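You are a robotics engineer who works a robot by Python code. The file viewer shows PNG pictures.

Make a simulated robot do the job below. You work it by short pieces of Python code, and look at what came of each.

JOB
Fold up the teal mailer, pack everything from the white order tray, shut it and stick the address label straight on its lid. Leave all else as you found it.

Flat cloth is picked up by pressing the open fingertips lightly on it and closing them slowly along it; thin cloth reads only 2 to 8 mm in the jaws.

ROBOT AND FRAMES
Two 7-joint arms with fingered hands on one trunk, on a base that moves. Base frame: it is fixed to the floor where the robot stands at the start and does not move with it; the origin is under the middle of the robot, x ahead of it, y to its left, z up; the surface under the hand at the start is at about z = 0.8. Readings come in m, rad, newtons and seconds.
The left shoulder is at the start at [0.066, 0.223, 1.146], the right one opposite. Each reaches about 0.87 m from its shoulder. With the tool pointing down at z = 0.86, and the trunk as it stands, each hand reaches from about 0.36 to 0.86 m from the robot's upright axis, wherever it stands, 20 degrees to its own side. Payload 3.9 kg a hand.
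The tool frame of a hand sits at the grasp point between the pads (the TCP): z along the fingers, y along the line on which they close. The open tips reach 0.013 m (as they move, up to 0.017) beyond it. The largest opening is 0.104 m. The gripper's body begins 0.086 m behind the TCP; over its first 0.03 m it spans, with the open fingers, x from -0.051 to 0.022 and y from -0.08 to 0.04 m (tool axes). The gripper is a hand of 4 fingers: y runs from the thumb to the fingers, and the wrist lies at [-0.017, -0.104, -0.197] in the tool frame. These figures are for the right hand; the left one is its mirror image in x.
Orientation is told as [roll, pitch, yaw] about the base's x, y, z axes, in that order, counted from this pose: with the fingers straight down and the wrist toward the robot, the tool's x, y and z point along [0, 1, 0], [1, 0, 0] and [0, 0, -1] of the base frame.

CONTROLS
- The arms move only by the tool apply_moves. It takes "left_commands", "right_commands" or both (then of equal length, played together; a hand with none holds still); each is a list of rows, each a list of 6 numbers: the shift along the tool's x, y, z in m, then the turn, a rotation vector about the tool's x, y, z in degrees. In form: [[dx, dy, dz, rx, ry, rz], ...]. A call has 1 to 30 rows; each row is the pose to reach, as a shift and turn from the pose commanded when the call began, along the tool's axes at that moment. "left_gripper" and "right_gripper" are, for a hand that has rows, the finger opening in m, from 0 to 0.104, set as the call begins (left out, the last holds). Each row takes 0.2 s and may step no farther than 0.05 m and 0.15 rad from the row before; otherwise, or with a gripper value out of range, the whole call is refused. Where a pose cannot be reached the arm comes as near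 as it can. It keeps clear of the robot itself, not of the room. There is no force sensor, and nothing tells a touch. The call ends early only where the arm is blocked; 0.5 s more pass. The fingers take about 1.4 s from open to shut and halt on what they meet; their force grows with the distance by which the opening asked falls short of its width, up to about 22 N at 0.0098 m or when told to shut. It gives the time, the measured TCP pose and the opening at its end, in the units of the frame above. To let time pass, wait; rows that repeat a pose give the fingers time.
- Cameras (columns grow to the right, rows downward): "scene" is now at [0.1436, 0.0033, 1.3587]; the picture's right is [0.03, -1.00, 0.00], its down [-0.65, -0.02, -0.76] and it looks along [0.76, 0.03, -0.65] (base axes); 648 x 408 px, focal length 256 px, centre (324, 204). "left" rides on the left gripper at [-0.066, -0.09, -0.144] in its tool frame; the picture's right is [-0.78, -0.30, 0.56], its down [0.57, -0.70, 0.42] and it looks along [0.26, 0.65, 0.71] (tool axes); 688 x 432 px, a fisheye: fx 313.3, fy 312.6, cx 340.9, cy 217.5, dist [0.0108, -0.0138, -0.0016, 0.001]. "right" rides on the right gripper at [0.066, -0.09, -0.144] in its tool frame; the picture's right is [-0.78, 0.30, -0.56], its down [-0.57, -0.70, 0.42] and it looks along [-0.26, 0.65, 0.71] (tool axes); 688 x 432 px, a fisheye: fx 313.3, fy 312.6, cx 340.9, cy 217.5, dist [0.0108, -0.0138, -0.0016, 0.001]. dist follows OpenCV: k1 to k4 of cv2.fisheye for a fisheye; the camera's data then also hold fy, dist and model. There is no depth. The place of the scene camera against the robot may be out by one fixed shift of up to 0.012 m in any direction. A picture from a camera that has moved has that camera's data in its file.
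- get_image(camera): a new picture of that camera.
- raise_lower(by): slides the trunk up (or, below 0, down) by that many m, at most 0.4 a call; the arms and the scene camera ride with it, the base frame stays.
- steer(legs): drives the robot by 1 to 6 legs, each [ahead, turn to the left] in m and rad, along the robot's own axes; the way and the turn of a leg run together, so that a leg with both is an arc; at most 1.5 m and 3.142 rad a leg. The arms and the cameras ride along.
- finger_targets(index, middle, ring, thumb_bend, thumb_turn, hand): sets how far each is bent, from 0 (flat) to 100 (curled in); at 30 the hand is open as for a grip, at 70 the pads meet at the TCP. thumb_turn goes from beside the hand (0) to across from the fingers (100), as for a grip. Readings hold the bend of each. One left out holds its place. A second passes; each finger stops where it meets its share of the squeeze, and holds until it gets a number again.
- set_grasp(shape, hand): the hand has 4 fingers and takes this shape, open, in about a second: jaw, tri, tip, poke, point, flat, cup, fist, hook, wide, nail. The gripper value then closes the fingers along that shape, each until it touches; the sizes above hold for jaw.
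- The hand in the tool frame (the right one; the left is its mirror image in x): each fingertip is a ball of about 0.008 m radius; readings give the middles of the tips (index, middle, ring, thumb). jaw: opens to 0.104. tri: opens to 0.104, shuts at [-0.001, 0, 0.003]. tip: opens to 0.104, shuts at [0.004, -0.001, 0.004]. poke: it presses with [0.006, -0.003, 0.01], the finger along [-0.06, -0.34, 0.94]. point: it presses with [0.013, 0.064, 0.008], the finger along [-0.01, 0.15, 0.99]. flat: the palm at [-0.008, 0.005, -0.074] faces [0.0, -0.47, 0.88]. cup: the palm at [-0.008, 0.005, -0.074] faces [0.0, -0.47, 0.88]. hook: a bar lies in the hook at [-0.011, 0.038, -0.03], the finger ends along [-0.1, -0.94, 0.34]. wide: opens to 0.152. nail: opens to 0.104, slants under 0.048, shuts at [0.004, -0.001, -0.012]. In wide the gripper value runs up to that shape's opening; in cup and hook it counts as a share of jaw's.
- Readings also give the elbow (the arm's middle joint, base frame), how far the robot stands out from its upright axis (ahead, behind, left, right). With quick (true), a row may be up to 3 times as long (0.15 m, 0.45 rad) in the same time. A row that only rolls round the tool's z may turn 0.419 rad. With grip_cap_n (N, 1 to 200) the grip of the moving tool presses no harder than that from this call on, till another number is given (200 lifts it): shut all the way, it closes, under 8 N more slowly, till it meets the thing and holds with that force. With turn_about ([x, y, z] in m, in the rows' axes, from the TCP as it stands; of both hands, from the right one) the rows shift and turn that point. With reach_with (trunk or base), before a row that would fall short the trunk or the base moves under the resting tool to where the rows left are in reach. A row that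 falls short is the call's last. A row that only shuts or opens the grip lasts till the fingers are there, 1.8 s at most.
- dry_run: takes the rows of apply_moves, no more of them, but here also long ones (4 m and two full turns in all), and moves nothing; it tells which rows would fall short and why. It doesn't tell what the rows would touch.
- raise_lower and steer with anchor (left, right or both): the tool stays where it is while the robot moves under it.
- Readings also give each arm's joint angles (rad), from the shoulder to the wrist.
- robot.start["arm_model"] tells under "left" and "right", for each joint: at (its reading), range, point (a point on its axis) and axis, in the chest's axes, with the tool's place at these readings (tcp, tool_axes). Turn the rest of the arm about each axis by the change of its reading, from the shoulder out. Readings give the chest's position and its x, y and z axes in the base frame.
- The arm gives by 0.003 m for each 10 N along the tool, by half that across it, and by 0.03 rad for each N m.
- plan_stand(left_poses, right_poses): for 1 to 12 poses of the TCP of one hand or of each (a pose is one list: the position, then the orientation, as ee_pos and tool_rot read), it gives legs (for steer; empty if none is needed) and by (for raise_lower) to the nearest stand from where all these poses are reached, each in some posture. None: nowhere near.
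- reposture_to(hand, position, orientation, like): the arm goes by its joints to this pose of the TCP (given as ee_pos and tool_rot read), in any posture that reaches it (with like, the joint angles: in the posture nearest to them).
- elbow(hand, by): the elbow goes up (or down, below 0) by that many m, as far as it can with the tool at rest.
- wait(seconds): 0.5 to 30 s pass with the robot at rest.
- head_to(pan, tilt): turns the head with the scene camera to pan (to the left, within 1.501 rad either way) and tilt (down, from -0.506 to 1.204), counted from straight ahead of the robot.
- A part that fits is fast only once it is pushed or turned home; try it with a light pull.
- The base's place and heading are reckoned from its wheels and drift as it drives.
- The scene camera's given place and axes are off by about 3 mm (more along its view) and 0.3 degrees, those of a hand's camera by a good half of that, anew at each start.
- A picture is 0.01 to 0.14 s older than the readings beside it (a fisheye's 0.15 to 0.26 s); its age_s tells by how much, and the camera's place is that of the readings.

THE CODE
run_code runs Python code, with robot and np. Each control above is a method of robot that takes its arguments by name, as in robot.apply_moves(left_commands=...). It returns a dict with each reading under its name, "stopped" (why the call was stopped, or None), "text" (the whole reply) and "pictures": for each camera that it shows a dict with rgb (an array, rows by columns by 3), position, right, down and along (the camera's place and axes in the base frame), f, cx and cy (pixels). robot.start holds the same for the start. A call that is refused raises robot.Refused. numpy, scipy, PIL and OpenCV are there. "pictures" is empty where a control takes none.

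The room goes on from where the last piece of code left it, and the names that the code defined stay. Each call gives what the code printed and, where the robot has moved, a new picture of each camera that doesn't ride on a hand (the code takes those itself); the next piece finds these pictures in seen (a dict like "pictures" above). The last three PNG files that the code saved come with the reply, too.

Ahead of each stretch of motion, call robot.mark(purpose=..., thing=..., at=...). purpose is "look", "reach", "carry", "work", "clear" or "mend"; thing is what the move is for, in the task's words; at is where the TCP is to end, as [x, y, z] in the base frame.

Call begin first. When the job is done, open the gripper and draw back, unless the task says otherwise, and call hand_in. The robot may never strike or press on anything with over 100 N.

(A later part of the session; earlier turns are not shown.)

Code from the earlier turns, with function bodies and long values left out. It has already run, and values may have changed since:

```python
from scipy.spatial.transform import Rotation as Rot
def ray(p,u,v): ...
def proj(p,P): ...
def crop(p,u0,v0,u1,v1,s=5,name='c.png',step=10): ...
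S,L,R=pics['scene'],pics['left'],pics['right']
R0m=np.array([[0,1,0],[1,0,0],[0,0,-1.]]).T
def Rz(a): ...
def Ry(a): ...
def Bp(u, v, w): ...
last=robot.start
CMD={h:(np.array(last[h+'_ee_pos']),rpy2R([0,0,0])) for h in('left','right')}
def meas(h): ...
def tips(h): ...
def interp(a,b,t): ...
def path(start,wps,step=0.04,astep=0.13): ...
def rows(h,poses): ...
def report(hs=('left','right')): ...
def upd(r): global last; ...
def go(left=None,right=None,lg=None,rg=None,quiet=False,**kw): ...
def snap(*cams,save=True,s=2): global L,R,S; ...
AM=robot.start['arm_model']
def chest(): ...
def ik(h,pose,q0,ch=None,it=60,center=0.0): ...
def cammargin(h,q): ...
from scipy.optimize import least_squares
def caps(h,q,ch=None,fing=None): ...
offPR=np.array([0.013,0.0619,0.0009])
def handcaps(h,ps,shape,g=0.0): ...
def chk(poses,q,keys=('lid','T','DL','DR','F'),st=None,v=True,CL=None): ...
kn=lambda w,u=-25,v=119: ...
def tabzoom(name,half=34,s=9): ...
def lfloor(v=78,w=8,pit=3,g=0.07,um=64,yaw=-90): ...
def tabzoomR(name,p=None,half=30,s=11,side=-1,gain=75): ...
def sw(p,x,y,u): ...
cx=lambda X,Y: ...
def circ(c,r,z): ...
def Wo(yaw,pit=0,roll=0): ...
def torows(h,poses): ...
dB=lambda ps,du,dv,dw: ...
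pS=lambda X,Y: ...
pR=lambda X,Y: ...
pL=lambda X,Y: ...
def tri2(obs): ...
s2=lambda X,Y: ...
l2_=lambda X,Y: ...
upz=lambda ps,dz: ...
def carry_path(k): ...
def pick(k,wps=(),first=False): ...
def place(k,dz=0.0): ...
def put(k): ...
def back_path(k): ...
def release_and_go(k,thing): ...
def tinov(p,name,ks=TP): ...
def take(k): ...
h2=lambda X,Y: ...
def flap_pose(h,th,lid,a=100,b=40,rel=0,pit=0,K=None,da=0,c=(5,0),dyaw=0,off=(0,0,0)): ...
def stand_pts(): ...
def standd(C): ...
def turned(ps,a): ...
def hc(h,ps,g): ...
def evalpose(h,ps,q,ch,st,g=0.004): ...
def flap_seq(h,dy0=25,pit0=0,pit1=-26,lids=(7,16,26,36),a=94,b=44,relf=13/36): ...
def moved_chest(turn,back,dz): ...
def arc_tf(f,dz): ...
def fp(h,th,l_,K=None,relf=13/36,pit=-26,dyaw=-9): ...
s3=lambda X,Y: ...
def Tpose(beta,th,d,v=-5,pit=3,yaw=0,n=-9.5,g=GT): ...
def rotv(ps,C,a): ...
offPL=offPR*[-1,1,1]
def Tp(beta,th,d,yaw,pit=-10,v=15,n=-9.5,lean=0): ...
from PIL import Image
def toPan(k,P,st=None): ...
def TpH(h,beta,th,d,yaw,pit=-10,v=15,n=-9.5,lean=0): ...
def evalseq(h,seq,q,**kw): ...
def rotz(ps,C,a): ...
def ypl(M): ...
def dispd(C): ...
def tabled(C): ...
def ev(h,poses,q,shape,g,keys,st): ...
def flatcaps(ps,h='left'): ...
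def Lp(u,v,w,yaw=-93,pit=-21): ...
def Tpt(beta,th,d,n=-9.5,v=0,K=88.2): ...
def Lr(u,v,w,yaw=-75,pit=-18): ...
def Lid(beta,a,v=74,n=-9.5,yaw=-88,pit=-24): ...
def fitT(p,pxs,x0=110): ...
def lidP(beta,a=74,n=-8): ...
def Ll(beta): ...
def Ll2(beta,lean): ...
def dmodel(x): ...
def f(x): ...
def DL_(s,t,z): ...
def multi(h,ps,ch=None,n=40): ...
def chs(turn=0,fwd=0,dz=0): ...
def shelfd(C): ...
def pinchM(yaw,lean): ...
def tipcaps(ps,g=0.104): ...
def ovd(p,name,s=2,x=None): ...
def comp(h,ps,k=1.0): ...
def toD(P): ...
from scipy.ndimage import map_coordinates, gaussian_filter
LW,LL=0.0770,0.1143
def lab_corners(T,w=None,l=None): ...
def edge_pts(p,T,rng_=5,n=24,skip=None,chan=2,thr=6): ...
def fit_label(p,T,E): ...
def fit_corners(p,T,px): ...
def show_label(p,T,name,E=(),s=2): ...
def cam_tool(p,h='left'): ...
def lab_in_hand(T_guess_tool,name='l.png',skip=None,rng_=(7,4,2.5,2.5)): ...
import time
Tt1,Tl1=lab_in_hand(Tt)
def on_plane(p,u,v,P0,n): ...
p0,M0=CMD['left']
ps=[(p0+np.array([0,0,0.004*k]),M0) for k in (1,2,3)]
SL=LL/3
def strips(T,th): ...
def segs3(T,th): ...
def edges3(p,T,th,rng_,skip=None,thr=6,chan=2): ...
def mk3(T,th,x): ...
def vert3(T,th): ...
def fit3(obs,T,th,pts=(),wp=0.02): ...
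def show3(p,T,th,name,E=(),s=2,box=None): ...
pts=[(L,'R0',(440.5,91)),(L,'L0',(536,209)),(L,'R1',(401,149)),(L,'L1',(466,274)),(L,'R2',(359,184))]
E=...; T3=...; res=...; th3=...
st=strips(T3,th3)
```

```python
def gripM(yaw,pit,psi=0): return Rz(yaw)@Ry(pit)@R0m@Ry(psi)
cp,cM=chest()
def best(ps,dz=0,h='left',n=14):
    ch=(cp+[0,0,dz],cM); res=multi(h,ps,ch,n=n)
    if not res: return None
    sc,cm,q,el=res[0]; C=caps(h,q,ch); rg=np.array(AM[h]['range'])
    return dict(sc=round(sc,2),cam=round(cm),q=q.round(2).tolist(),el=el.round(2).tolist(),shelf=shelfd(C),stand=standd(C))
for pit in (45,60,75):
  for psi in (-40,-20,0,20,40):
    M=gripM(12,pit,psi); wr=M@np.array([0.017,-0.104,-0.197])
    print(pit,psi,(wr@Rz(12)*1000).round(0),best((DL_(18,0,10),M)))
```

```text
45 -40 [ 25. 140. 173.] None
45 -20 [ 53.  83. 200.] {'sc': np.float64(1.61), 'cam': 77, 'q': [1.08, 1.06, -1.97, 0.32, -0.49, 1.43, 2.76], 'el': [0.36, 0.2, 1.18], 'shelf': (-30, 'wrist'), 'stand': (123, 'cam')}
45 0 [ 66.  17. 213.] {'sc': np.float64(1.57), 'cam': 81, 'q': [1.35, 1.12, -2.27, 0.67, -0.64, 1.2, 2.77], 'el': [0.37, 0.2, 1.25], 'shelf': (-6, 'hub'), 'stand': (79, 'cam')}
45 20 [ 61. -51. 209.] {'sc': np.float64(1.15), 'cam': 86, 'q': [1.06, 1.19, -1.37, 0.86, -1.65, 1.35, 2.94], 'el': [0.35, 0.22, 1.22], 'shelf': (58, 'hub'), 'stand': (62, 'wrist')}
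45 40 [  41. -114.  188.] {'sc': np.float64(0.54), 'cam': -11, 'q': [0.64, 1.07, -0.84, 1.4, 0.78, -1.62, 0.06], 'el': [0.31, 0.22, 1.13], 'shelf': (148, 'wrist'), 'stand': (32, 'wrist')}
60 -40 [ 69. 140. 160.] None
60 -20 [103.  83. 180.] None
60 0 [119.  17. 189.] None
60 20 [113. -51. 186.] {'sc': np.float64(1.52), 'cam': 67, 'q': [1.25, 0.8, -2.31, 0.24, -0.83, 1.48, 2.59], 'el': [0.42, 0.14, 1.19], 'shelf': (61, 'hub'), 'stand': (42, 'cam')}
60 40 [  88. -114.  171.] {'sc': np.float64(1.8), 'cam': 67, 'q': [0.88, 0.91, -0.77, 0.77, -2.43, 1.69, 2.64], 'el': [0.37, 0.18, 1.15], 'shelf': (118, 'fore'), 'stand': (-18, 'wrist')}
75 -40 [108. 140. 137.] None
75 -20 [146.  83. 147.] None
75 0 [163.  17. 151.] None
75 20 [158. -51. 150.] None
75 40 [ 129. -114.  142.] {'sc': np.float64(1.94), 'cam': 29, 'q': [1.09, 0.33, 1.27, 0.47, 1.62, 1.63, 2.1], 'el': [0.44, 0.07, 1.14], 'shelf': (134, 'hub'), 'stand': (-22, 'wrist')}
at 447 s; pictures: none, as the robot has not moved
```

```python
def fmt(b): return None if b is None else f"sc {b['sc']} cam {b['cam']} q {b['q']} el {b['el']} shelf {b['shelf']} stand {b['stand']}"
print('B at lid')
for yawL,v in ((104.25,40),(-75.75,-40),(14.25,0)):
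  for pit,psi in ((45,0),(45,20),(45,30),(60,20),(60,30),(30,0),(30,20)):
    print(yawL,pit,psi,fmt(best((Bp(-5 if v else 35,v,100),gripM(yawL,pit,psi)))))
print('B at dispenser')
for pit,psi in ((30,0),(30,20),(45,10),(45,30),(55,25),(60,30)):
  for dz in (0,0.08):
    print(pit,psi,dz,fmt(best((DL_(10,0,25),gripM(12,pit,psi)),dz)))
print('A')
for yaw in (102,85,70):
  for pit in (-60,-75):
    print(yaw,pit,fmt(best((DL_(21,-22,0),Wo(yaw,pit)))),'| lid',fmt(best((Bp(-27,-45,105),Wo(yaw-88,pit)))))
```

```text
B at lid
104.25 45 0 sc 2.0 cam 29 q [1.66, 0.97, -2.02, 1.69, -1.25, 0.81, -0.59] el [0.42, 0.14, 1.31] shelf (304, 'elb') stand (116, 'cam')
104.25 45 20 sc 2.0 cam 56 q [1.54, 0.88, -1.92, 1.42, -0.99, 1.11, -1.09] el [0.43, 0.13, 1.28] shelf (287, 'elb') stand (65, 'cam')
104.25 45 30 sc 2.0 cam 81 q [1.71, 0.74, -1.99, 1.55, 2.33, -1.13, 2.11] el [0.45, 0.09, 1.31] shelf (354, 'upper') stand (47, 'cam')
104.25 60 20 sc 2.0 cam 69 q [1.41, 1.0, -1.87, 1.47, -0.84, 0.95, -1.35] el [0.41, 0.17, 1.26] shelf (249, 'elb') stand (61, 'cam')
104.25 60 30 sc 2.0 cam 75 q [1.36, 0.9, -1.81, 1.3, -0.82, 1.17, -1.5] el [0.42, 0.15, 1.24] shelf (250, 'elb') stand (45, 'cam')
104.25 30 0 sc 1.87 cam 22 q [1.75, 0.79, -2.04, 1.6, -1.29, 1.04, -0.44] el [0.45, 0.1, 1.32] shelf (352, 'elb') stand (121, 'cam')
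104.25 30 20 sc 2.0 cam 47 q [1.63, 0.72, -1.96, 1.32, -1.07, 1.3, -0.91] el [0.46, 0.09, 1.29] shelf (334, 'elb') stand (68, 'cam')
-75.75 45 0 sc 2.0 cam 74 q [1.78, 0.25, -2.12, 1.02, -0.95, 1.12, 2.58] el [0.48, -0.05, 1.29] shelf (454, 'upper') stand (122, 'hub')
-75.75 45 20 sc 1.97 cam 67 q [1.17, 0.35, -1.15, 1.32, -2.24, 1.58, 2.61] el [0.46, 0.02, 1.15] shelf (361, 'upper') stand (186, 'hub')
-75.75 45 30 sc 1.76 cam 74 q [1.31, 0.42, -1.36, 1.45, -2.19, 1.44, 2.7] el [0.47, 0.03, 1.18] shelf (354, 'upper') stand (217, 'fore')
-75.75 60 20 sc 1.88 cam 75 q [1.8, 0.1, -2.07, 1.03, -1.33, 1.25, 2.65] el [0.47, -0.1, 1.28] shelf (494, 'upper') stand (190, 'hub')
-75.75 60 30 sc 1.98 cam 65 q [1.36, 0.23, -1.41, 1.22, -2.2, 1.62, 2.59] el [0.47, -0.03, 1.18] shelf (405, 'upper') stand (219, 'fore')
-75.75 30 0 sc 1.99 cam 78 q [1.62, 0.51, -1.85, 1.23, -1.18, 0.98, 2.61] el [0.48, 0.03, 1.27] shelf (376, 'upper') stand (117, 'hub')
-75.75 30 20 sc 1.78 cam 76 q [1.15, 0.55, -1.18, 1.51, -2.11, 1.31, 2.69] el [0.45, 0.07, 1.16] shelf (316, 'upper') stand (182, 'hub')
14.25 45 0 sc 2.0 cam 33 q [1.26, 0.58, -1.32, 1.36, 1.53, -1.46, 1.14] el [0.46, 0.07, 1.19] shelf (318, 'upper') stand (67, 'wrist')
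14.25 45 20 sc 2.0 cam 106 q [1.46, 0.32, -1.61, 0.71, -1.49, 1.54, -2.57] el [0.48, -0.01, 1.21] shelf (394, 'upper') stand (49, 'hub')
14.25 45 30 sc 1.75 cam 107 q [1.61, 0.17, -2.03, 0.59, -1.17, 1.5, -2.7] el [0.48, -0.06, 1.23] shelf (443, 'upper') stand (58, 'hub')
14.25 60 20 sc 0.78 cam 4 q [1.41, -0.02, -1.42, 0.36, 1.62, -1.77, 0.51] el [0.46, -0.1, 1.18] shelf (478, 'upper') stand (25, 'wrist')
14.25 60 30 None
14.25 30 0 sc 2.0 cam 48 q [1.72, 0.66, -1.95, 1.66, 1.66, -0.93, 1.42] el [0.46, 0.06, 1.31] shelf (368, 'upper') stand (107, 'palmI')
14.25 30 20 sc 2.0 cam 39 q [1.74, 0.45, -1.95, 1.47, 1.68, -1.2, 1.25] el [0.48, 0.0, 1.3] shelf (409, 'upper') stand (106, 'palmR')
B at dispenser
30 0 0 sc 1.02 cam 1 q [1.52, 1.47, -2.07, 1.48, 1.92, -0.84, 0.23] el [0.3, 0.23, 1.31] shelf (45, 'wrist') stand (127, 'cam')
30 0 0.08 sc 1.16 cam 98 q [1.43, 1.23, -2.5, 1.04, -0.43, 0.65, 2.69] el [0.35, 0.22, 1.35] shelf (29, 'hub') stand (127, 'cam')
30 20 0 sc 1.13 cam 3 q [1.29, 1.5, -1.78, 1.66, 1.35, -1.01, 0.46] el [0.29, 0.24, 1.28] shelf (97, 'wrist') stand (104, 'wrist')
30 20 0.08 sc 1.72 cam 32 q [1.19, -0.11, 1.89, 1.5, 2.06, 1.07, 1.77] el [0.45, -0.05, 1.19] shelf (96, 'wrist') stand (104, 'wrist')
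45 10 0 sc 1.3 cam 87 q [1.54, 1.15, -2.44, 0.88, -0.75, 1.09, 2.82] el [0.37, 0.2, 1.29] shelf (26, 'hub') stand (80, 'cam')
45 10 0.08 sc 1.35 cam 85 q [1.01, 1.07, -1.52, 0.62, -1.36, 1.22, 2.86] el [0.36, 0.2, 1.26] shelf (25, 'hub') stand (80, 'cam')
45 30 0 sc 1.11 cam 99 q [1.66, 1.11, -2.49, 1.05, -1.12, 1.01, 2.96] el [0.38, 0.18, 1.31] shelf (94, 'hub') stand (50, 'wrist')
45 30 0.08 sc 1.1 cam 101 q [1.4, 1.01, -2.33, 0.87, -1.15, 0.95, 2.96] el [0.4, 0.18, 1.32] shelf (94, 'hub') stand (50, 'wrist')
55 25 0 sc 1.56 cam 80 q [1.47, 1.01, -2.32, 0.74, -1.02, 1.27, 2.78] el [0.4, 0.17, 1.26] shelf (75, 'hub') stand (37, 'wrist')
55 25 0.08 sc 1.69 cam 78 q [1.2, 0.86, -2.11, 0.45, -1.09, 1.25, 2.73] el [0.41, 0.15, 1.26] shelf (75, 'hub') stand (37, 'wrist')
60 30 0 sc 1.71 cam 76 q [1.4, 0.96, -2.2, 0.65, -1.16, 1.37, 2.72] el [0.41, 0.16, 1.24] shelf (92, 'hub') stand (15, 'wrist')
60 30 0.08 sc 1.88 cam 46 q [0.78, 0.4, 0.65, 0.66, 2.51, 1.65, 2.32] el [0.39, 0.1, 1.16] shelf (99, 'hub') stand (15, 'wrist')
A
102 -60 sc 1.81 cam 74 q [0.4, -0.08, 0.49, 0.87, -1.97, -1.49, 1.95] el [0.31, -0.03, 0.98] shelf (210, 'palmI') stand (18, 'cam') | lid sc 2.0 cam 83 q [0.15, 0.3, -1.09, 1.92, 1.75, 1.31, -1.69] el [0.23, 0.04, 0.96] shelf (484, 'upper') stand (275, 'palmR')
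102 -75 sc 1.0 cam 37 q [1.16, 0.33, -2.57, 0.53, -2.08, 1.94, -0.74] el [0.44, 0.04, 1.11] shelf (231, 'palmI') stand (12, 'cam') | lid sc 2.0 cam 74 q [0.41, 0.34, -1.36, 1.73, 1.64, 1.61, -1.47] el [0.29, 0.05, 0.98] shelf (428, 'upper') stand (282, 'palmR')
85 -60 sc 1.15 cam 31 q [1.24, 0.82, -2.07, 1.29, -2.66, 1.95, -0.62] el [0.42, 0.14, 1.19] shelf (211, 'palmR') stand (71, 'cam') | lid sc 2.0 cam 70 q [0.72, 0.64, -1.53, 2.04, 2.16, 1.49, -1.38] el [0.36, 0.12, 1.06] shelf (321, 'upper') stand (263, 'palmR')
85 -75 sc 1.48 cam 71 q [0.24, 0.53, -0.51, 1.32, 1.83, 1.82, -1.39] el [0.25, 0.11, 0.99] shelf (231, 'palmR') stand (54, 'cam') | lid sc 2.0 cam 65 q [0.62, 0.56, -1.56, 1.86, 1.78, 1.54, -1.26] el [0.34, 0.1, 1.03] shelf (351, 'upper') stand (270, 'palmR')
70 -60 sc 1.72 cam 67 q [0.19, 0.92, -0.68, 1.71, 2.34, 1.72, -1.31] el [0.22, 0.2, 1.05] shelf (205, 'palmR') stand (120, 'cam') | lid sc 2.0 cam 63 q [0.74, 0.81, -1.54, 2.1, 2.08, 1.2, -1.23] el [0.35, 0.16, 1.09] shelf (300, 'upper') stand (251, 'palmR')
70 -75 sc 1.86 cam 61 q [-0.0, -0.06, 0.19, 1.48, 0.99, 1.04, -1.19] el [0.2, -0.03, 0.95] shelf (225, 'palmR') stand (104, 'cam') | lid sc 2.0 cam 54 q [0.64, 0.7, -1.58, 1.9, 1.68, 1.32, -1.05] el [0.33, 0.14, 1.05] shelf (325, 'upper') stand (257, 'palmR')
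at 447 s; pictures: none, as the robot has not moved
```

```python
MB=gripM(12,55,22)
q0=np.array(last['left_joint angles'])
def chk(ps,q,g=0.1,shape='tip',every=1):
    for i,p_ in enumerate(ps):
        q,e,el=ik('left',p_,q); C=caps('left',q); H=tipcaps(p_,g) if shape=='tip' else handcaps('left',p_,'jaw',g); A={**C,**H}
        if i%every==0 or i==len(ps)-1: print(i,toD(p_[0]).round(0),'e',round(e,4),'cam',round(cammargin('left',q)),q.round(2),'shelf',shelfd(A),'stand',standd(A),'disp',dispd(A),'tab',tabled(A))
    return q
c0=CMD['left']; sdir=Rz(12)@np.array([1.,0,0]); tdir=Rz(12)@np.array([0,1.,0])
print(toD(c0[0]).round(1))
w1=(c0[0]+sdir*0.006,c0[1]); w2=(c0[0]+sdir*0.03-tdir*0.002+[0,0,0.006],c0[1])
pre=(DL_(60,-4,25),MB)
mid=(DL_(72,-30,45),interp(c0,pre,0.5)[1])
ps=[w1,w2]+path(w2,[mid,pre],step=0.03,astep=0.14)
print(len(ps)); q=chk(ps,q0)
print(robot.dry_run(left_commands=rows('left',ps))['text'])
```

```text
[28.5 -5.2 17.5]
16
0 [34. -5. 17.] e 0.0001 cam 1 [ 1.12  1.6  -2.04  1.33  0.3   0.82  0.24] shelf (57, 'wrist') stand (152, 'palmR') disp (23, 't2') tab (79, 't2')
1 [58. -7. 23.] e 0.0 cam 1 [ 1.14  1.54 -2.05  1.24  0.29  0.85  0.29] shelf (34, 'wrist') stand (133, 'palmR') disp (47, 't2') tab (85, 't2')
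2 [ 60. -10.  27.] e 0.0001 cam 3 [ 1.23  1.57 -2.09  1.31  0.2   0.72  0.46] shelf (35, 'wrist') stand (121, 'palmR') disp (47, 't2') tab (86, 'dI')
3 [ 62. -14.  30.] e 0.0001 cam 10 [ 1.32  1.57 -2.15  1.35  0.09  0.61  0.66] shelf (41, 'wrist') stand (109, 'palmR') disp (46, 't2') tab (86, 'dI')
4 [ 64. -17.  33.] e 0.0001 cam 20 [ 1.44  1.56 -2.25  1.37 -0.05  0.54  0.9 ] shelf (50, 'wrist') stand (98, 'palmR') disp (48, 't2') tab (86, 'dI')
5 [ 66. -20.  36.] e 0.0001 cam 33 [ 1.56  1.51 -2.37  1.36 -0.18  0.5   1.15] shelf (59, 'wrist') stand (89, 'palmR') disp (50, 't2') tab (85, 'dI')
6 [ 68. -23.  39.] e 0.0001 cam 45 [ 1.68  1.44 -2.5   1.34 -0.28  0.49  1.4 ] shelf (56, 'hub') stand (80, 'palmR') disp (55, 't2') tab (85, 'dI')
7 [ 70. -27.  42.] e 0.0002 cam 55 [ 1.74  1.37 -2.57  1.29 -0.41  0.52  1.67] shelf (51, 'hub') stand (72, 'palmR') disp (60, 't2') tab (84, 'dI')
8 [ 72. -30.  45.] e 0.0001 cam 63 [ 1.76  1.3  -2.57  1.23 -0.55  0.59  1.92] shelf (54, 'hub') stand (66, 'palmR') disp (66, 't2') tab (83, 'dI')
9 [ 70. -26.  42.] e 0.0001 cam 67 [ 1.74  1.23 -2.57  1.16 -0.62  0.67  2.1 ] shelf (59, 'hub') stand (65, 'palmI') disp (65, 't2') tab (77, 'dI')
10 [ 69. -23.  39.] e 0.0002 cam 69 [ 1.71  1.16 -2.57  1.07 -0.67  0.75  2.25] shelf (66, 'hub') stand (60, 'wrist') disp (65, 't2') tab (70, 'dI')
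11 [ 67. -19.  36.] e 0.0001 cam 69 [ 1.67  1.09 -2.57  0.97 -0.68  0.86  2.36] shelf (71, 'hub') stand (52, 'wrist') disp (65, 't2') tab (63, 'dI')
12 [ 65. -15.  34.] e 0.0001 cam 71 [ 1.61  1.02 -2.57  0.84 -0.67  0.97  2.45] shelf (74, 'hub') stand (45, 'wrist') disp (66, 't2') tab (57, 'dI')
13 [ 63. -11.  31.] e 0.0001 cam 71 [ 1.54  0.94 -2.57  0.68 -0.65  1.1   2.51] shelf (75, 'hub') stand (40, 'wrist') disp (66, 't2') tab (51, 'dI')
14 [62. -8. 28.] e 0.0002 cam 69 [ 1.42  0.83 -2.57  0.43 -0.6   1.26  2.54] shelf (74, 'hub') stand (32, 'cam') disp (66, 't2') tab (46, 'dI')
15 [60. -4. 25.] e 0.0383 cam 63 [ 1.23  0.68 -2.57  0.03 -0.48  1.5   2.52] shelf (84, 'hub') stand (15, 'cam') disp (66, 't2') tab (40, 'dI')
left hand would fall short: row 16 (row 16: joint 3, 4 at its end (1 is at the shoulder); short by 0.003 m and 0.052 rad; another posture of the arm reaches the last pose; with reach_with the robot looks for a place from which the rows are in reach)
left fingertips at the last pose, as now bent (base frame): [[0.65, 0.308, 0.86], [0.668, 0.314, 0.927], [0.675, 0.33, 0.938], [0.605, 0.308, 0.93]]
at 447 s; pictures: scene
```

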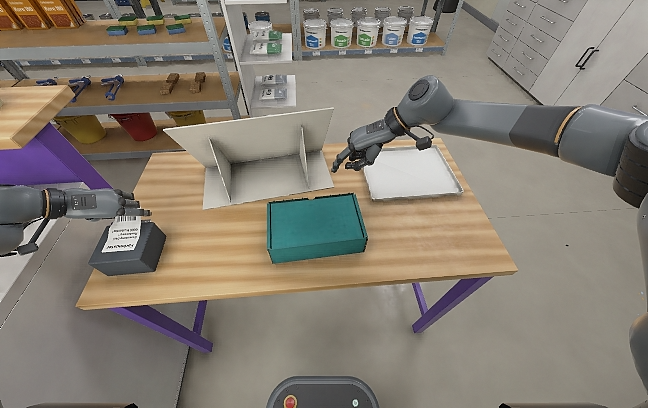

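```python
MB=gripM(12,50,22)
w0=(c0[0]+[0,0,-0.002],c0[1]); w1=(c0[0]+sdir*0.004+[0,0,0.002],c0[1]); w2=(c0[0]+sdir*0.008-tdir*0.003+[0,0,0.02],interp(c0,(c0[0],MB),0.03)[1])
pre=(DL_(26,-4,55),MB)
mid=(DL_(36,-35,65),interp(c0,pre,0.5)[1])
ps=[w0,w1,w2]+path(w2,[mid,pre],step=0.03,astep=0.14)
print(len(ps)); q=chk(ps,q0)
ps2=path(pre,[(DL_(12,-2,2),MB),(DL_(11,-2,25),MB),(DL_(0,-10,70),MB)],step=0.02)
q=chk(ps2,q,g=0.045,shape='jaw')
print(robot.dry_run(left_commands=rows('left',ps+ps2))['text'])
```

```text
16
0 [28. -5. 15.] e 0.0001 cam 1 [ 1.12  1.62 -2.04  1.36  0.3   0.81  0.23] shelf (63, 'wrist') stand (157, 'palmR') disp (17, 't2') tab (77, 't2')
1 [32. -5. 19.] e 0.0 cam 1 [ 1.13  1.61 -2.04  1.35  0.29  0.82  0.24] shelf (58, 'wrist') stand (153, 'palmR') disp (22, 't2') tab (81, 't2')
2 [36. -8. 37.] e 0.0 cam 1 [ 1.2   1.65 -2.06  1.39  0.21  0.77  0.36] shelf (51, 'wrist') stand (141, 'palmR') disp (35, 't2') tab (99, 'dI')
3 [ 36. -13.  42.] e 0.0001 cam 6 [ 1.28  1.68 -2.1   1.46  0.09  0.64  0.57] shelf (57, 'wrist') stand (129, 'palmR') disp (38, 't2') tab (101, 'dI')
4 [ 36. -17.  47.] e 0.0 cam 17 [ 1.39  1.69 -2.17  1.49 -0.09  0.54  0.84] shelf (65, 'wrist') stand (117, 'palmR') disp (42, 't2') tab (102, 'dI')
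5 [ 36. -22.  51.] e 0.0 cam 34 [ 1.53  1.68 -2.27  1.5  -0.3   0.49  1.16] shelf (75, 'wrist') stand (107, 'palmR') disp (49, 't2') tab (103, 'dI')
6 [ 36. -26.  56.] e 0.0 cam 49 [ 1.68  1.63 -2.39  1.49 -0.51  0.48  1.49] shelf (82, 'hub') stand (97, 'palmR') disp (57, 't2') tab (104, 'dI')
7 [ 36. -31.  60.] e 0.0001 cam 62 [ 1.81  1.56 -2.51  1.46 -0.67  0.5   1.79] shelf (76, 'hub') stand (89, 'palmR') disp (66, 't2') tab (105, 'dI')
8 [ 36. -35.  65.] e 0.0001 cam 72 [ 1.88  1.48 -2.57  1.43 -0.8   0.56  2.07] shelf (77, 'hub') stand (81, 'palmR') disp (70, 'dI') tab (105, 'dI')
9 [ 35. -31.  64.] e 0.0001 cam 77 [ 1.88  1.42 -2.57  1.38 -0.87  0.62  2.25] shelf (77, 'hub') stand (84, 'palmR') disp (67, 'dI') tab (100, 'dI')
10 [ 33. -26.  62.] e 0.0002 cam 80 [ 1.86  1.35 -2.57  1.32 -0.9   0.7   2.39] shelf (79, 'hub') stand (85, 'palmI') disp (64, 'dI') tab (95, 'dI')
11 [ 32. -22.  61.] e 0.0002 cam 82 [ 1.84  1.29 -2.57  1.25 -0.91  0.78  2.51] shelf (81, 'hub') stand (81, 'wrist') disp (62, 'dI') tab (90, 'dI')
12 [ 30. -17.  59.] e 0.0002 cam 83 [ 1.8   1.22 -2.57  1.16 -0.9   0.87  2.6 ] shelf (84, 'hub') stand (72, 'wrist') disp (60, 'dI') tab (86, 'dI')
13 [ 29. -13.  58.] e 0.0001 cam 83 [ 1.76  1.15 -2.57  1.07 -0.88  0.97  2.67] shelf (84, 'hub') stand (65, 'wrist') disp (57, 'dI') tab (81, 'dI')
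14 [27. -8. 56.] e 0.0002 cam 82 [ 1.7   1.09 -2.57  0.95 -0.84  1.07  2.73] shelf (82, 'hub') stand (60, 'wrist') disp (53, 'dI') tab (77, 'dI')
15 [26. -4. 55.] e 0.0001 cam 81 [ 1.63  1.02 -2.57  0.82 -0.8   1.18  2.77] shelf (77, 'hub') stand (56, 'wrist') disp (50, 'dI') tab (73, 'dI')
0 [21. -3. 37.] e 0.0 cam 82 [ 1.6   1.01 -2.56  0.82 -0.8   1.15  2.78] shelf (71, 'hub') stand (52, 'wrist') disp (28, 'dI') tab (76, 'dI')
1 [17. -3. 20.] e 0.0 cam 84 [ 1.57  1.   -2.56  0.82 -0.79  1.12  2.79] shelf (68, 'hub') stand (48, 'wrist') disp (24, 'dI') tab (59, 'dI')
2 [12. -2.  2.] e 0.0 cam 86 [ 1.53  0.99 -2.56  0.81 -0.79  1.09  2.79] shelf (68, 'hub') stand (44, 'wrist') disp (15, 't2') tab (41, 'dI')
3 [12. -2. 14.] e 0.0 cam 86 [ 1.56  1.01 -2.56  0.84 -0.8   1.1   2.8 ] shelf (67, 'hub') stand (49, 'wrist') disp (22, 'dI') tab (53, 'dI')
4 [11. -2. 25.] e 0.0002 cam 85 [ 1.6   1.03 -2.57  0.87 -0.82  1.11  2.8 ] shelf (68, 'hub') stand (53, 'wrist') disp (17, 'dI') tab (64, 'dI')
5 [ 7. -5. 40.] e 0.0002 cam 86 [ 1.65  1.06 -2.57  0.92 -0.85  1.12  2.82] shelf (73, 'hub') stand (57, 'wrist') disp (16, 'dI') tab (79, 'dI')
6 [ 4. -7. 55.] e 0.0002 cam 87 [ 1.7   1.09 -2.57  0.97 -0.89  1.14  2.84] shelf (80, 'hub') stand (62, 'wrist') disp (23, 'dI') tab (94, 'dI')
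7 [ -0. -10.  70.] e 0.0001 cam 87 [ 1.74  1.12 -2.57  1.02 -0.92  1.16  2.86] shelf (88, 'hub') stand (67, 'wrist') disp (35, 'dI') tab (109, 'dI')
every row is in reach
left fingertips at the last pose, as now bent (base frame): [[0.595, 0.291, 0.907], [0.608, 0.295, 0.975], [0.614, 0.312, 0.987], [0.545, 0.29, 0.972]]
at 447 s; pictures: scene
```

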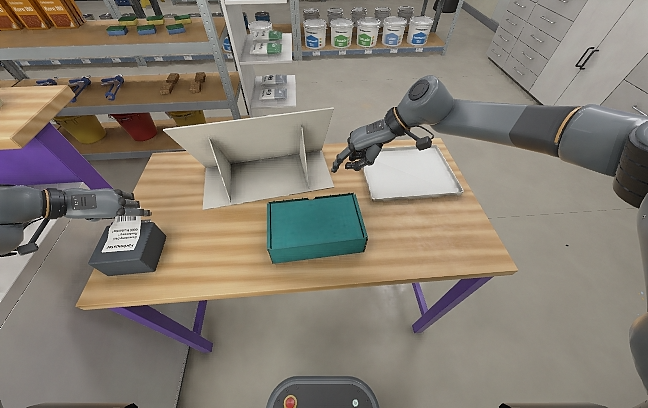

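```python
robot.mark(purpose='mend',thing='address label',at=pre[0].round(3).tolist())
r=go(left=ps[:3],lg=0.1,grip_cap_n=12)
time.sleep(0.35); snap('left',save=False)
Image.fromarray(L['rgb']).resize((1376,864),Image.LANCZOS).save('l.png')
```

```text
left tcpB [ 89.  472.4 104. ] errB [-2.   1.8 -7. ] aerr [-0.7 -0.1  0.1] gap 0.0934 tip bend [33.0, 93.0, 95.0, 37.0, 98.0]
   tipsB [[84.4, 416.8, 97.5], [75.8, 477.7, 149.3], [87.9, 482.9, 165.3], [84.4, 530.3, 99.9]] q [1.171, 1.639, -2.049, 1.37, 0.232, 0.785, 0.344]
at 449 s; pictures: scene, l.png
```

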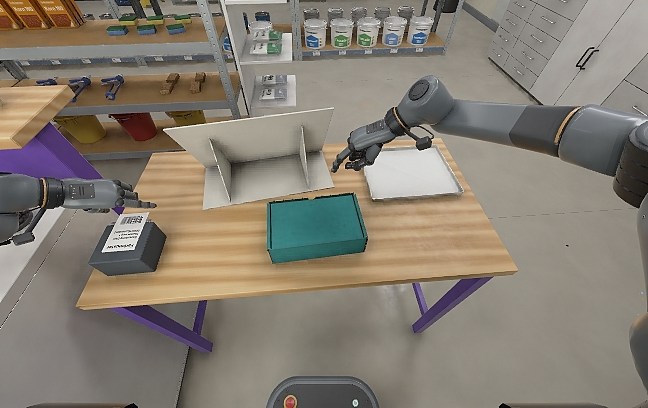

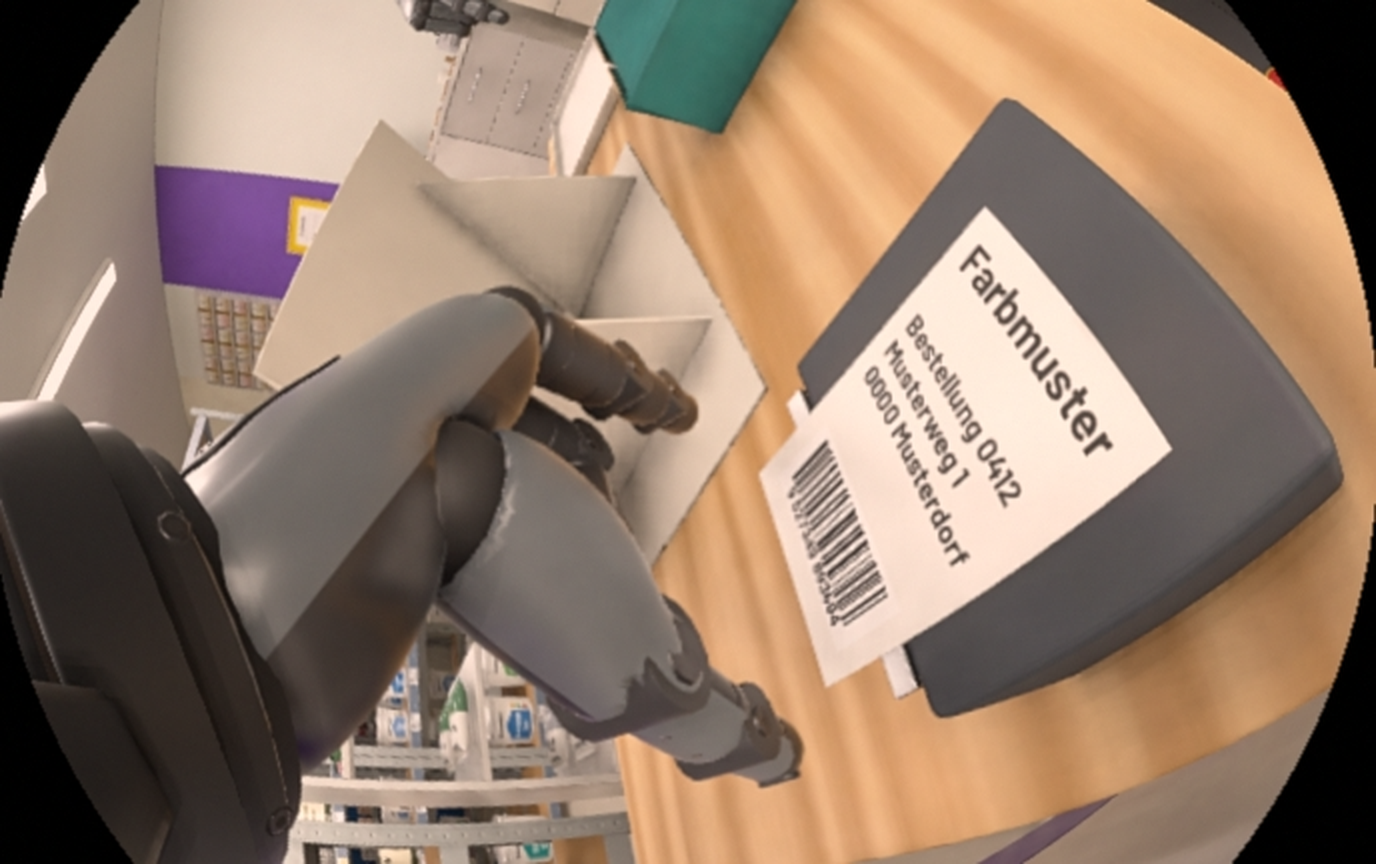

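```python
robot.mark(purpose='reach',thing='address label',at=pre[0].round(3).tolist())
r=go(left=ps[3:])
if not r.get('stopped'):
    r=upd(robot.set_grasp(shape='tri',hand='left')); report(['left'])
time.sleep(0.35); snap('left',save=False)
p_,M_=cam_tool(L)
Tg=(DL_(-24.2,0,0),Rz(12))
Tt,Tl=lab_in_hand(((Tg[0]-p_)@M_,M_.T@Tg[1]),rng_=(12,7,4,2.5,2.5))
print(toD(Tl[0]).round(1),toD(meas('left')[0]).round(1),toD(CMD['left'][0]).round(1), last['left_fingertips'])
```

```text
left tcpB [ 79.7 475.9 122.8] errB [-1.   0.7 -5.7] aerr [-0.8 -0.1  0.1] gap 0.0933 tip bend [33.0, 93.0, 95.0, 37.0, 98.0]
   tipsB [[108.2, 463.6, 76.0], [111.7, 468.2, 155.4], [122.2, 482.7, 167.7], [41.5, 478.5, 166.6]] q [1.497, 1.093, -2.213, 0.775, -1.073, 1.278, 2.81]
left tcpB [ 79.6 476.2 123.2] errB [-1.1  1.  -5.3] aerr [-0.8 -0.3  0. ] gap 0.1029 tri bend [30.0, 33.0, 95.0, 30.0, 98.0]
   tipsB [[111.5, 464.5, 73.7], [116.6, 486.4, 80.1], [122.0, 483.0, 168.2], [40.1, 478.6, 167.8]] q [1.499, 1.094, -2.213, 0.778, -1.075, 1.274, 2.81]
res 0.07 95 tips in label [[79.7, -9.7, 2.8], [7.1, 1.0, 96.4]] label rot vs level12 [-0.4  0.7 -0. ]
[-22.2  -4.7  -1. ] [24.9 -3.  49.7] [26. -4. 55.] [[-0.0118, 0.0588, 0.0031], [0.0114, 0.0564, 0.0042], [0.0301, -0.0074, -0.0539], [-0.0004, -0.0596, 0.0015]]
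at 453 s; pictures: scene, l.png
```

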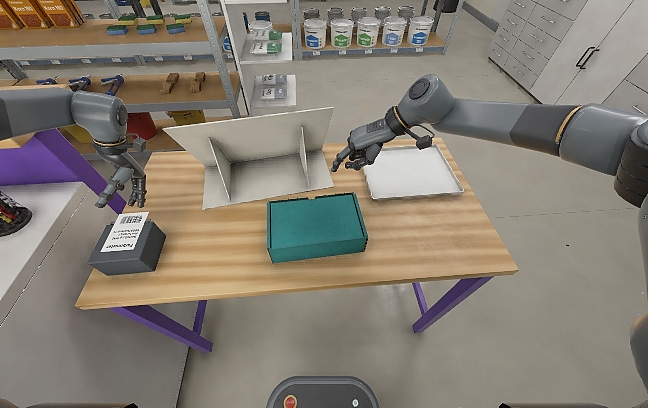

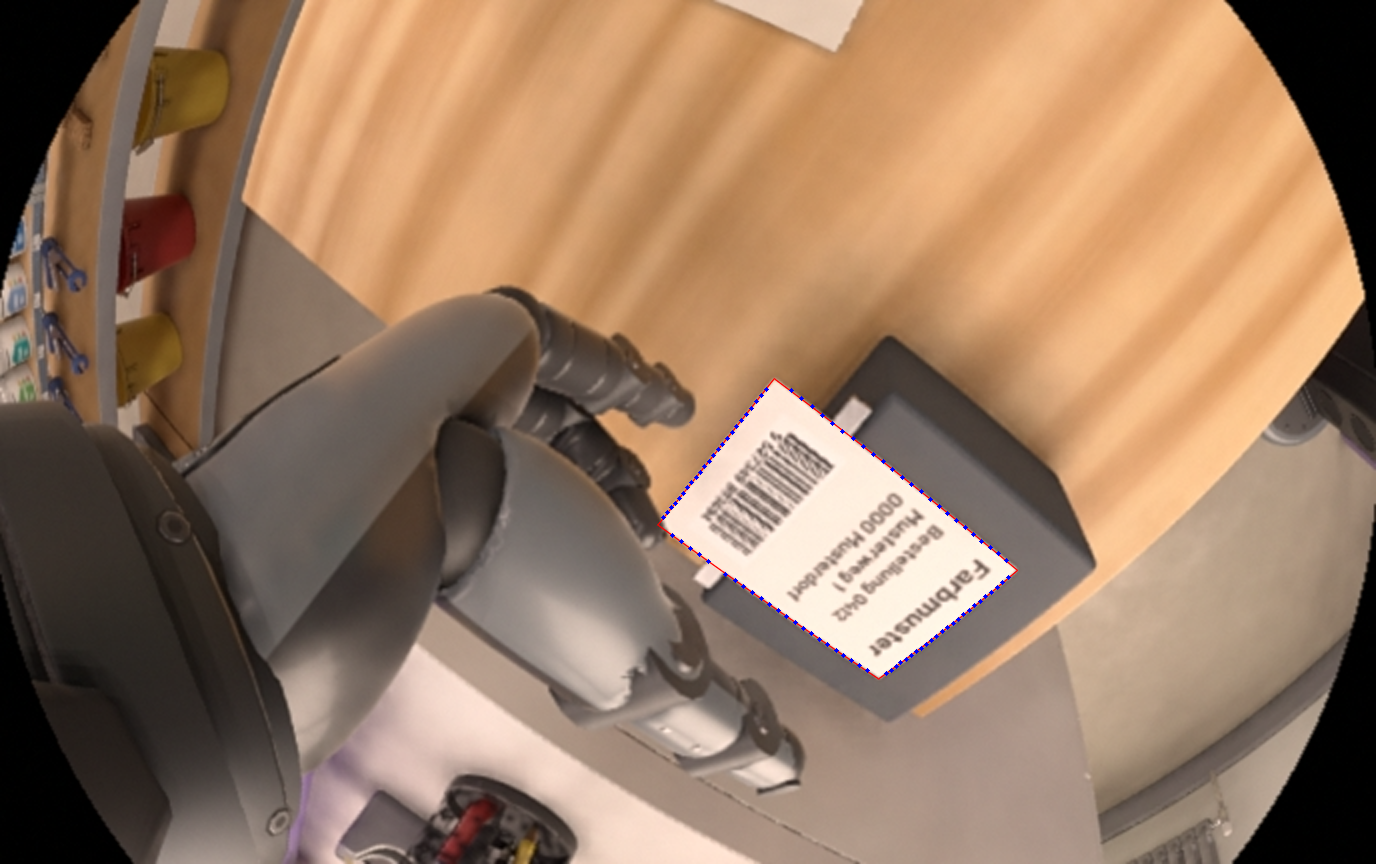

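```python
Lw=lambda x,y,z: Tl[0]+Rz(12)@np.array([x,y,z])/1000
toL=lambda P:(np.asarray(P)-Tl_ref[0])@Rz(12)*1000
Tl_ref=Tl
C_=lambda x,y,z: comp('left',(Lw(x,y,z),MB))
a1=[C_(46,0,36),C_(43,-1,19),C_(39,-1,8)]
a2=[C_(36,-1,7),C_(35,-1,8),C_(35,-1,15),C_(36,-1,23)]
print(robot.dry_run(left_commands=rows('left',a1+a2))['text'])
robot.mark(purpose='reach',thing='address label',at=Lw(36,-1,23).round(3).tolist())
r=go(left=a1,lg=0.078)
print(toL(tips('left')).round(1).tolist())
p_,M_=cam_tool(L); time.sleep(0.35); snap('left',save=False); p_,M_=cam_tool(L)
Tt,Tl2=lab_in_hand(((Tl_ref[0]-p_)@M_,M_.T@Tl_ref[1]))
print(toL(Tl2[0]).round(1),toL(meas('left')[0]).round(1))
```

```text
every row is in reach
left fingertips at the last pose, as now bent (base frame): [[0.622, 0.298, 0.849], [0.621, 0.32, 0.857], [0.628, 0.317, 0.944], [0.55, 0.293, 0.945]]
left tcpB [ 71.8 472.4  80.8] errB [-0.7 -0.5 -5. ] aerr [-0.7 -0.3 -0.1] gap 0.0807 tri bend [40.0, 40.0, 95.0, 38.0, 99.0]
   tipsB [[95.3, 462.9, 39.6], [103.6, 483.4, 45.5], [114.2, 478.4, 125.9], [37.8, 474.5, 116.1]] q [1.426, 1.054, -2.211, 0.773, -1.079, 1.208, 2.848]
[[63.3, -11.1, -32.9], [70.8, 9.7, -27.0], [81.6, 5.1, 53.3], [5.4, -1.8, 43.5]]
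res 0.07 71 tips in label [[64.9, -11.9, -30.1], [6.7, -3.0, 46.2]] label rot vs level12 [-0.4  0.5  0. ]
[-1.8  0.8 -1.5] [39.4 -2.5  8.3]
at 454 s; pictures: scene, l.png
```

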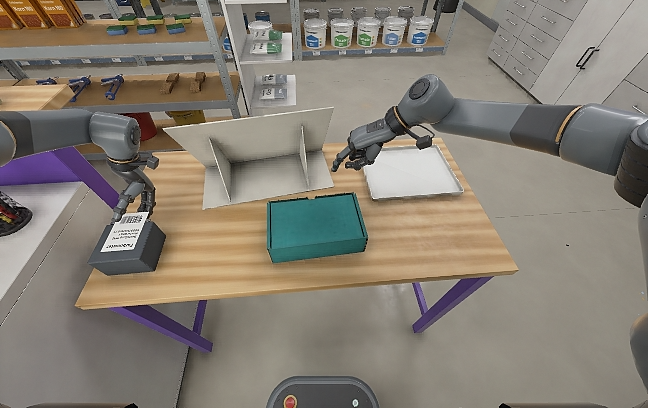

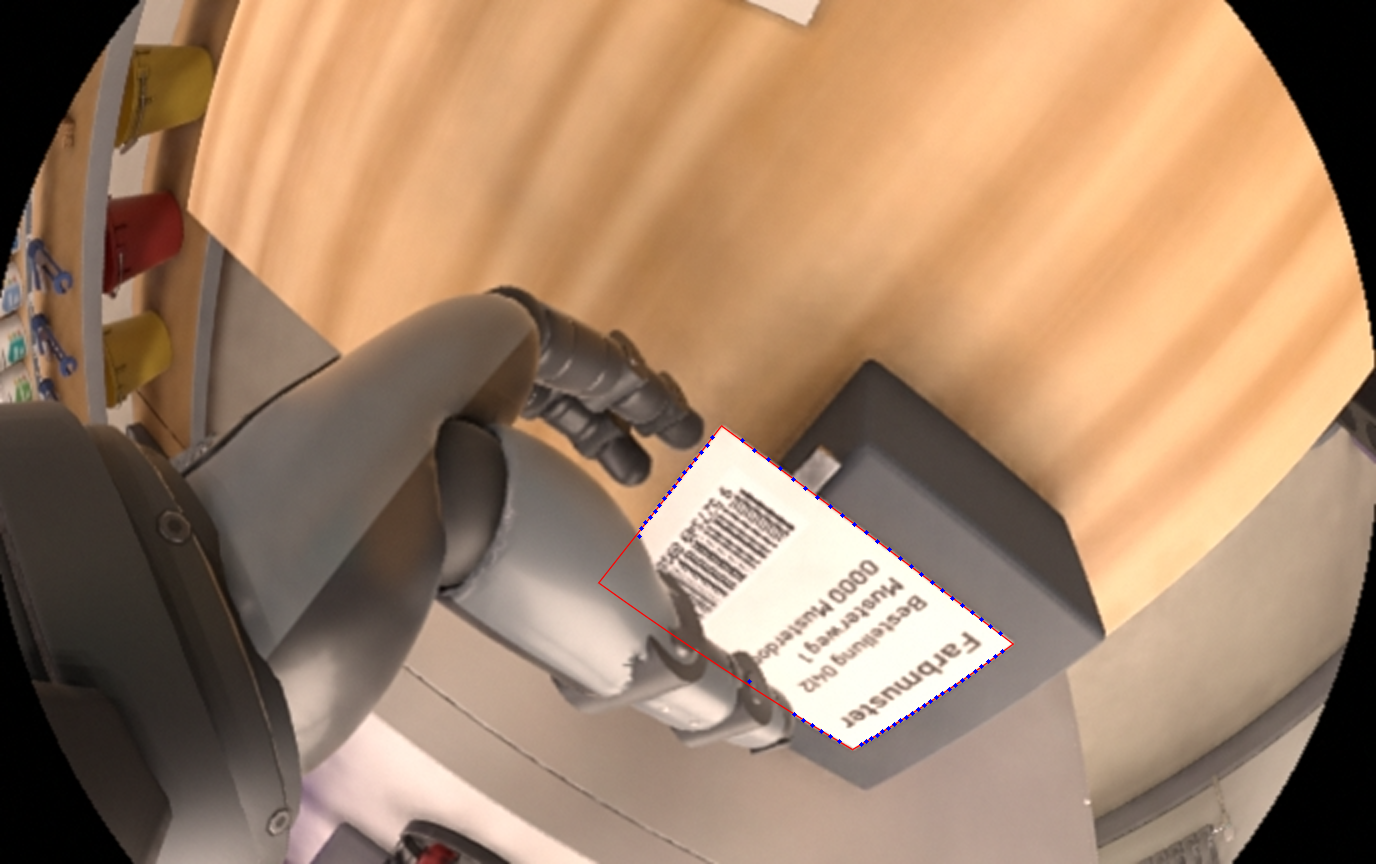

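```python
Tl_ref=(Tl_ref[0]+Rz(12)@np.array([-1.6,0.8,-2.2])/1000,Tl_ref[1]); Tl=Tl_ref
a2=[C_(38,-1.5,8),C_(36,-1.5,7),C_(35,-1.5,7),C_(34.5,-1.5,9),C_(35,-1.5,16)]
r=go(left=a2,lg=0.032)
print(toL(tips('left')).round(1).tolist(),toL(meas('left')[0]).round(1))
time.sleep(0.35); snap('left',save=False)
T3,th3=Tl2,(4,2)
for r_ in (7,4,2.5):
    E=edges3(L,T3,th3,r_,skip=lambda k,t:k in(3,5) or (k==7 and t<0.5) or (k==1 and t>0.5)); T3,th3,res=fit3([(L,E)],T3,th3)
print(np.round(th3,1),res,toL(T3[0]).round(1),np.degrees(Rot.from_matrix(Rz(12).T@T3[1]).as_rotvec()).round(1))
st=strips(T3,th3); print('tips in end strip',((np.array(tips('left'))-st[2][0])@st[2][1]*1000).round(1).tolist())
show3(L,T3,th3,'l.png',E,s=4,box=(240,130,570,410))
```

```text
left tcpB [ 66.1 476.1  86.1] errB [-0.5  1.1 -5.3] aerr [-0.6 -0.3 -0.1] gap 0.0351 tri bend [58.0, 58.0, 96.0, 55.0, 100.0]
   tipsB [[76.0, 468.2, 64.6], [81.6, 486.7, 68.7], [109.6, 481.8, 131.3], [47.0, 478.1, 104.1]] q [1.445, 1.089, -2.215, 0.822, -1.096, 1.201, 2.861]
[[45.4, -7.4, -5.7], [50.2, 11.3, -1.6], [78.4, 7.5, 60.9], [16.0, 1.4, 33.7]] [35.2  0.1 15.8]
[0.9 3.7] 0.06361093162318437 [1.  0.4 2.3] [-0.5  0.2  0.2]
tips in end strip [[24.5, -7.8, -10.5], [29.8, 10.8, -6.6], [62.6, 6.4, 53.6], [-1.7, 0.7, 31.2]]
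at 456 s; pictures: scene, l.png
```

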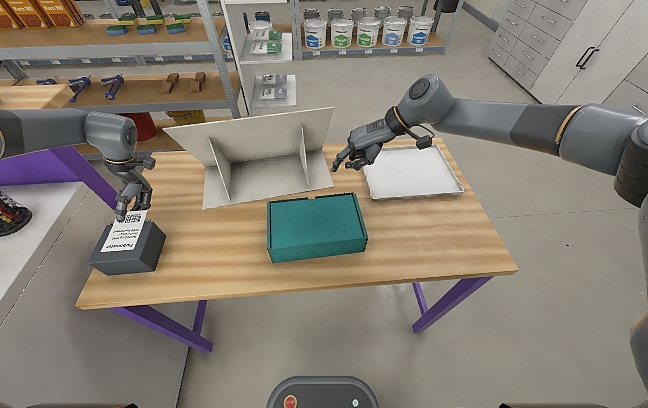

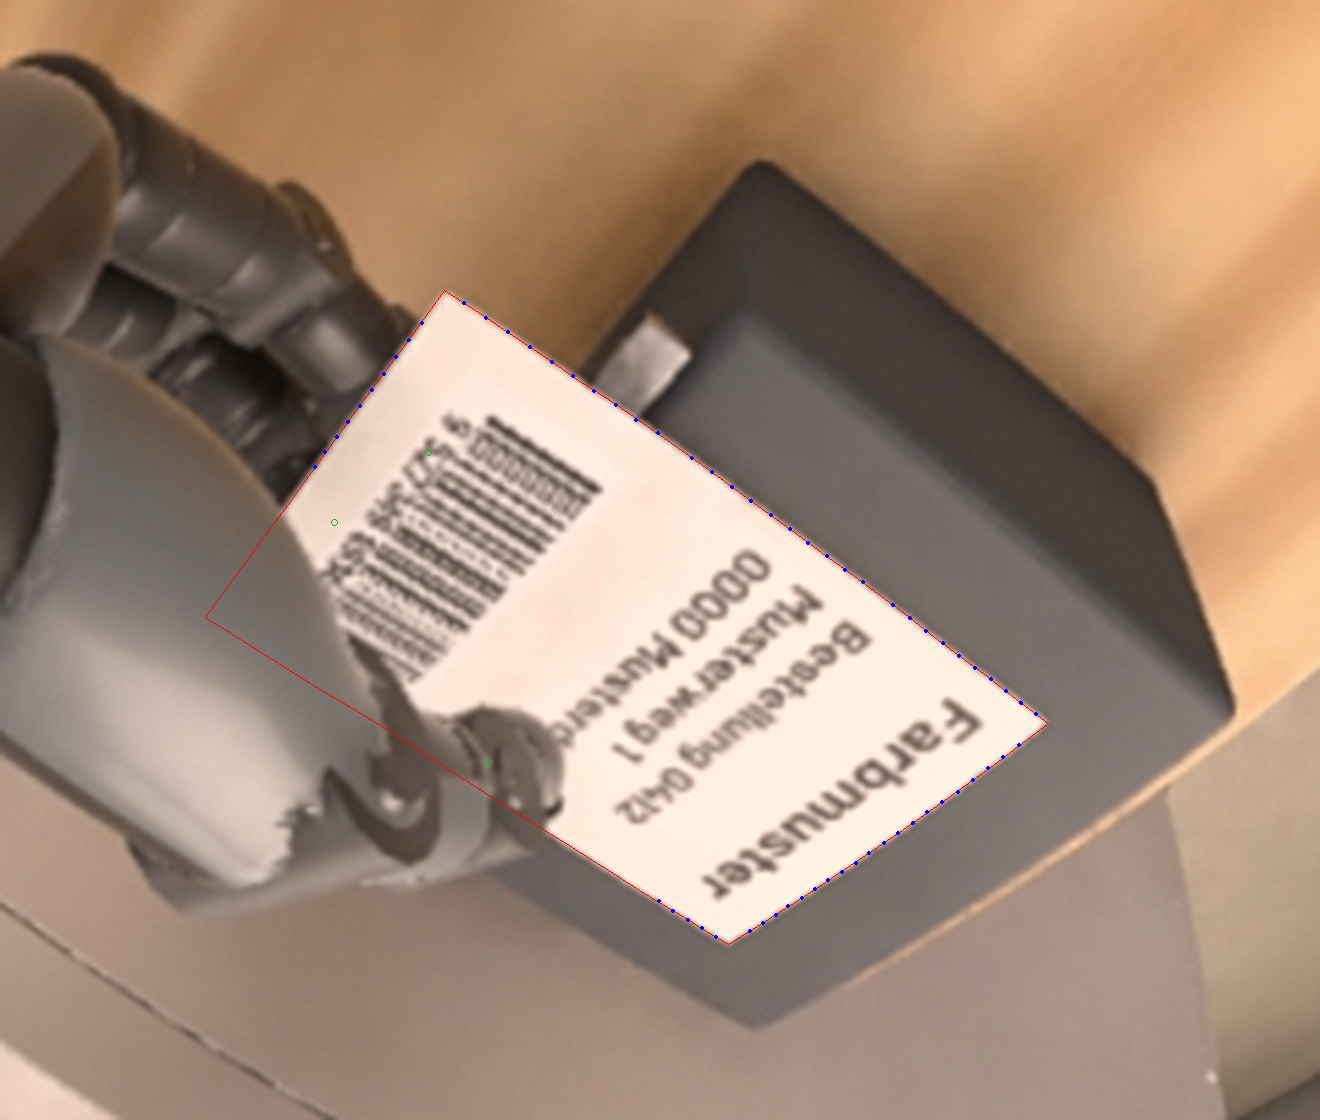

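```python
a3=[C_(36,-0.5,20),C_(36.5,-0.5,22),C_(36.8,-0.5,23),C_(37,-0.5,23.5)]
robot.mark(purpose='reach',thing='address label',at=Lw(37,-0.5,23.5).round(3).tolist())
r=go(left=a3,lg=0.0,grip_cap_n=12)
print(toL(tips('left')).round(1).tolist(),toL(meas('left')[0]).round(1))
time.sleep(0.35); snap('left',save=False)
th3=(12,25)
for r_ in (10,7,4,2.5):
    E=edges3(L,T3,th3,r_,skip=lambda k,t:k in(3,5) or (k==7 and t<0.6) or (k==1 and t>0.5)); T3,th3,res=fit3([(L,E)],T3,th3)
print(np.round(th3,1),res,toL(T3[0]).round(1),np.degrees(Rot.from_matrix(Rz(12).T@T3[1]).as_rotvec()).round(1))
st=strips(T3,th3); print('tips in end strip',((np.array(tips('left'))-st[2][0])@st[2][1]*1000).round(1).tolist())
show3(L,T3,th3,'l.png',E,s=4,box=(240,130,570,410))
```

```text
left tcpB [ 67.6 475.5  93.3] errB [-0.7  1.1 -5.8] aerr [-0.5 -0.3 -0.1] gap 0.0076 tri bend [62.0, 70.0, 95.0, 68.0, 100.0]
   tipsB [[74.0, 469.6, 75.3], [72.6, 487.4, 88.0], [110.5, 481.5, 138.0], [58.7, 476.8, 100.6]] q [1.463, 1.098, -2.215, 0.831, -1.101, 1.213, 2.862]
[[43.3, -6.1, 4.9], [41.2, 11.6, 17.7], [79.3, 7.3, 67.7], [27.7, 0.5, 30.3]] [36.7 -0.4 23. ]
[17.1  9.5] 0.06839041792663166 [0.9 0.3 3.6] [-0.4  0.5  0.1]
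tips in end strip [[18.1, -6.5, -19.7], [22.0, 11.1, -7.2], [78.1, 6.3, 20.9], [15.3, -0.1, 10.0]]
at 457 s; pictures: scene, l.png
```

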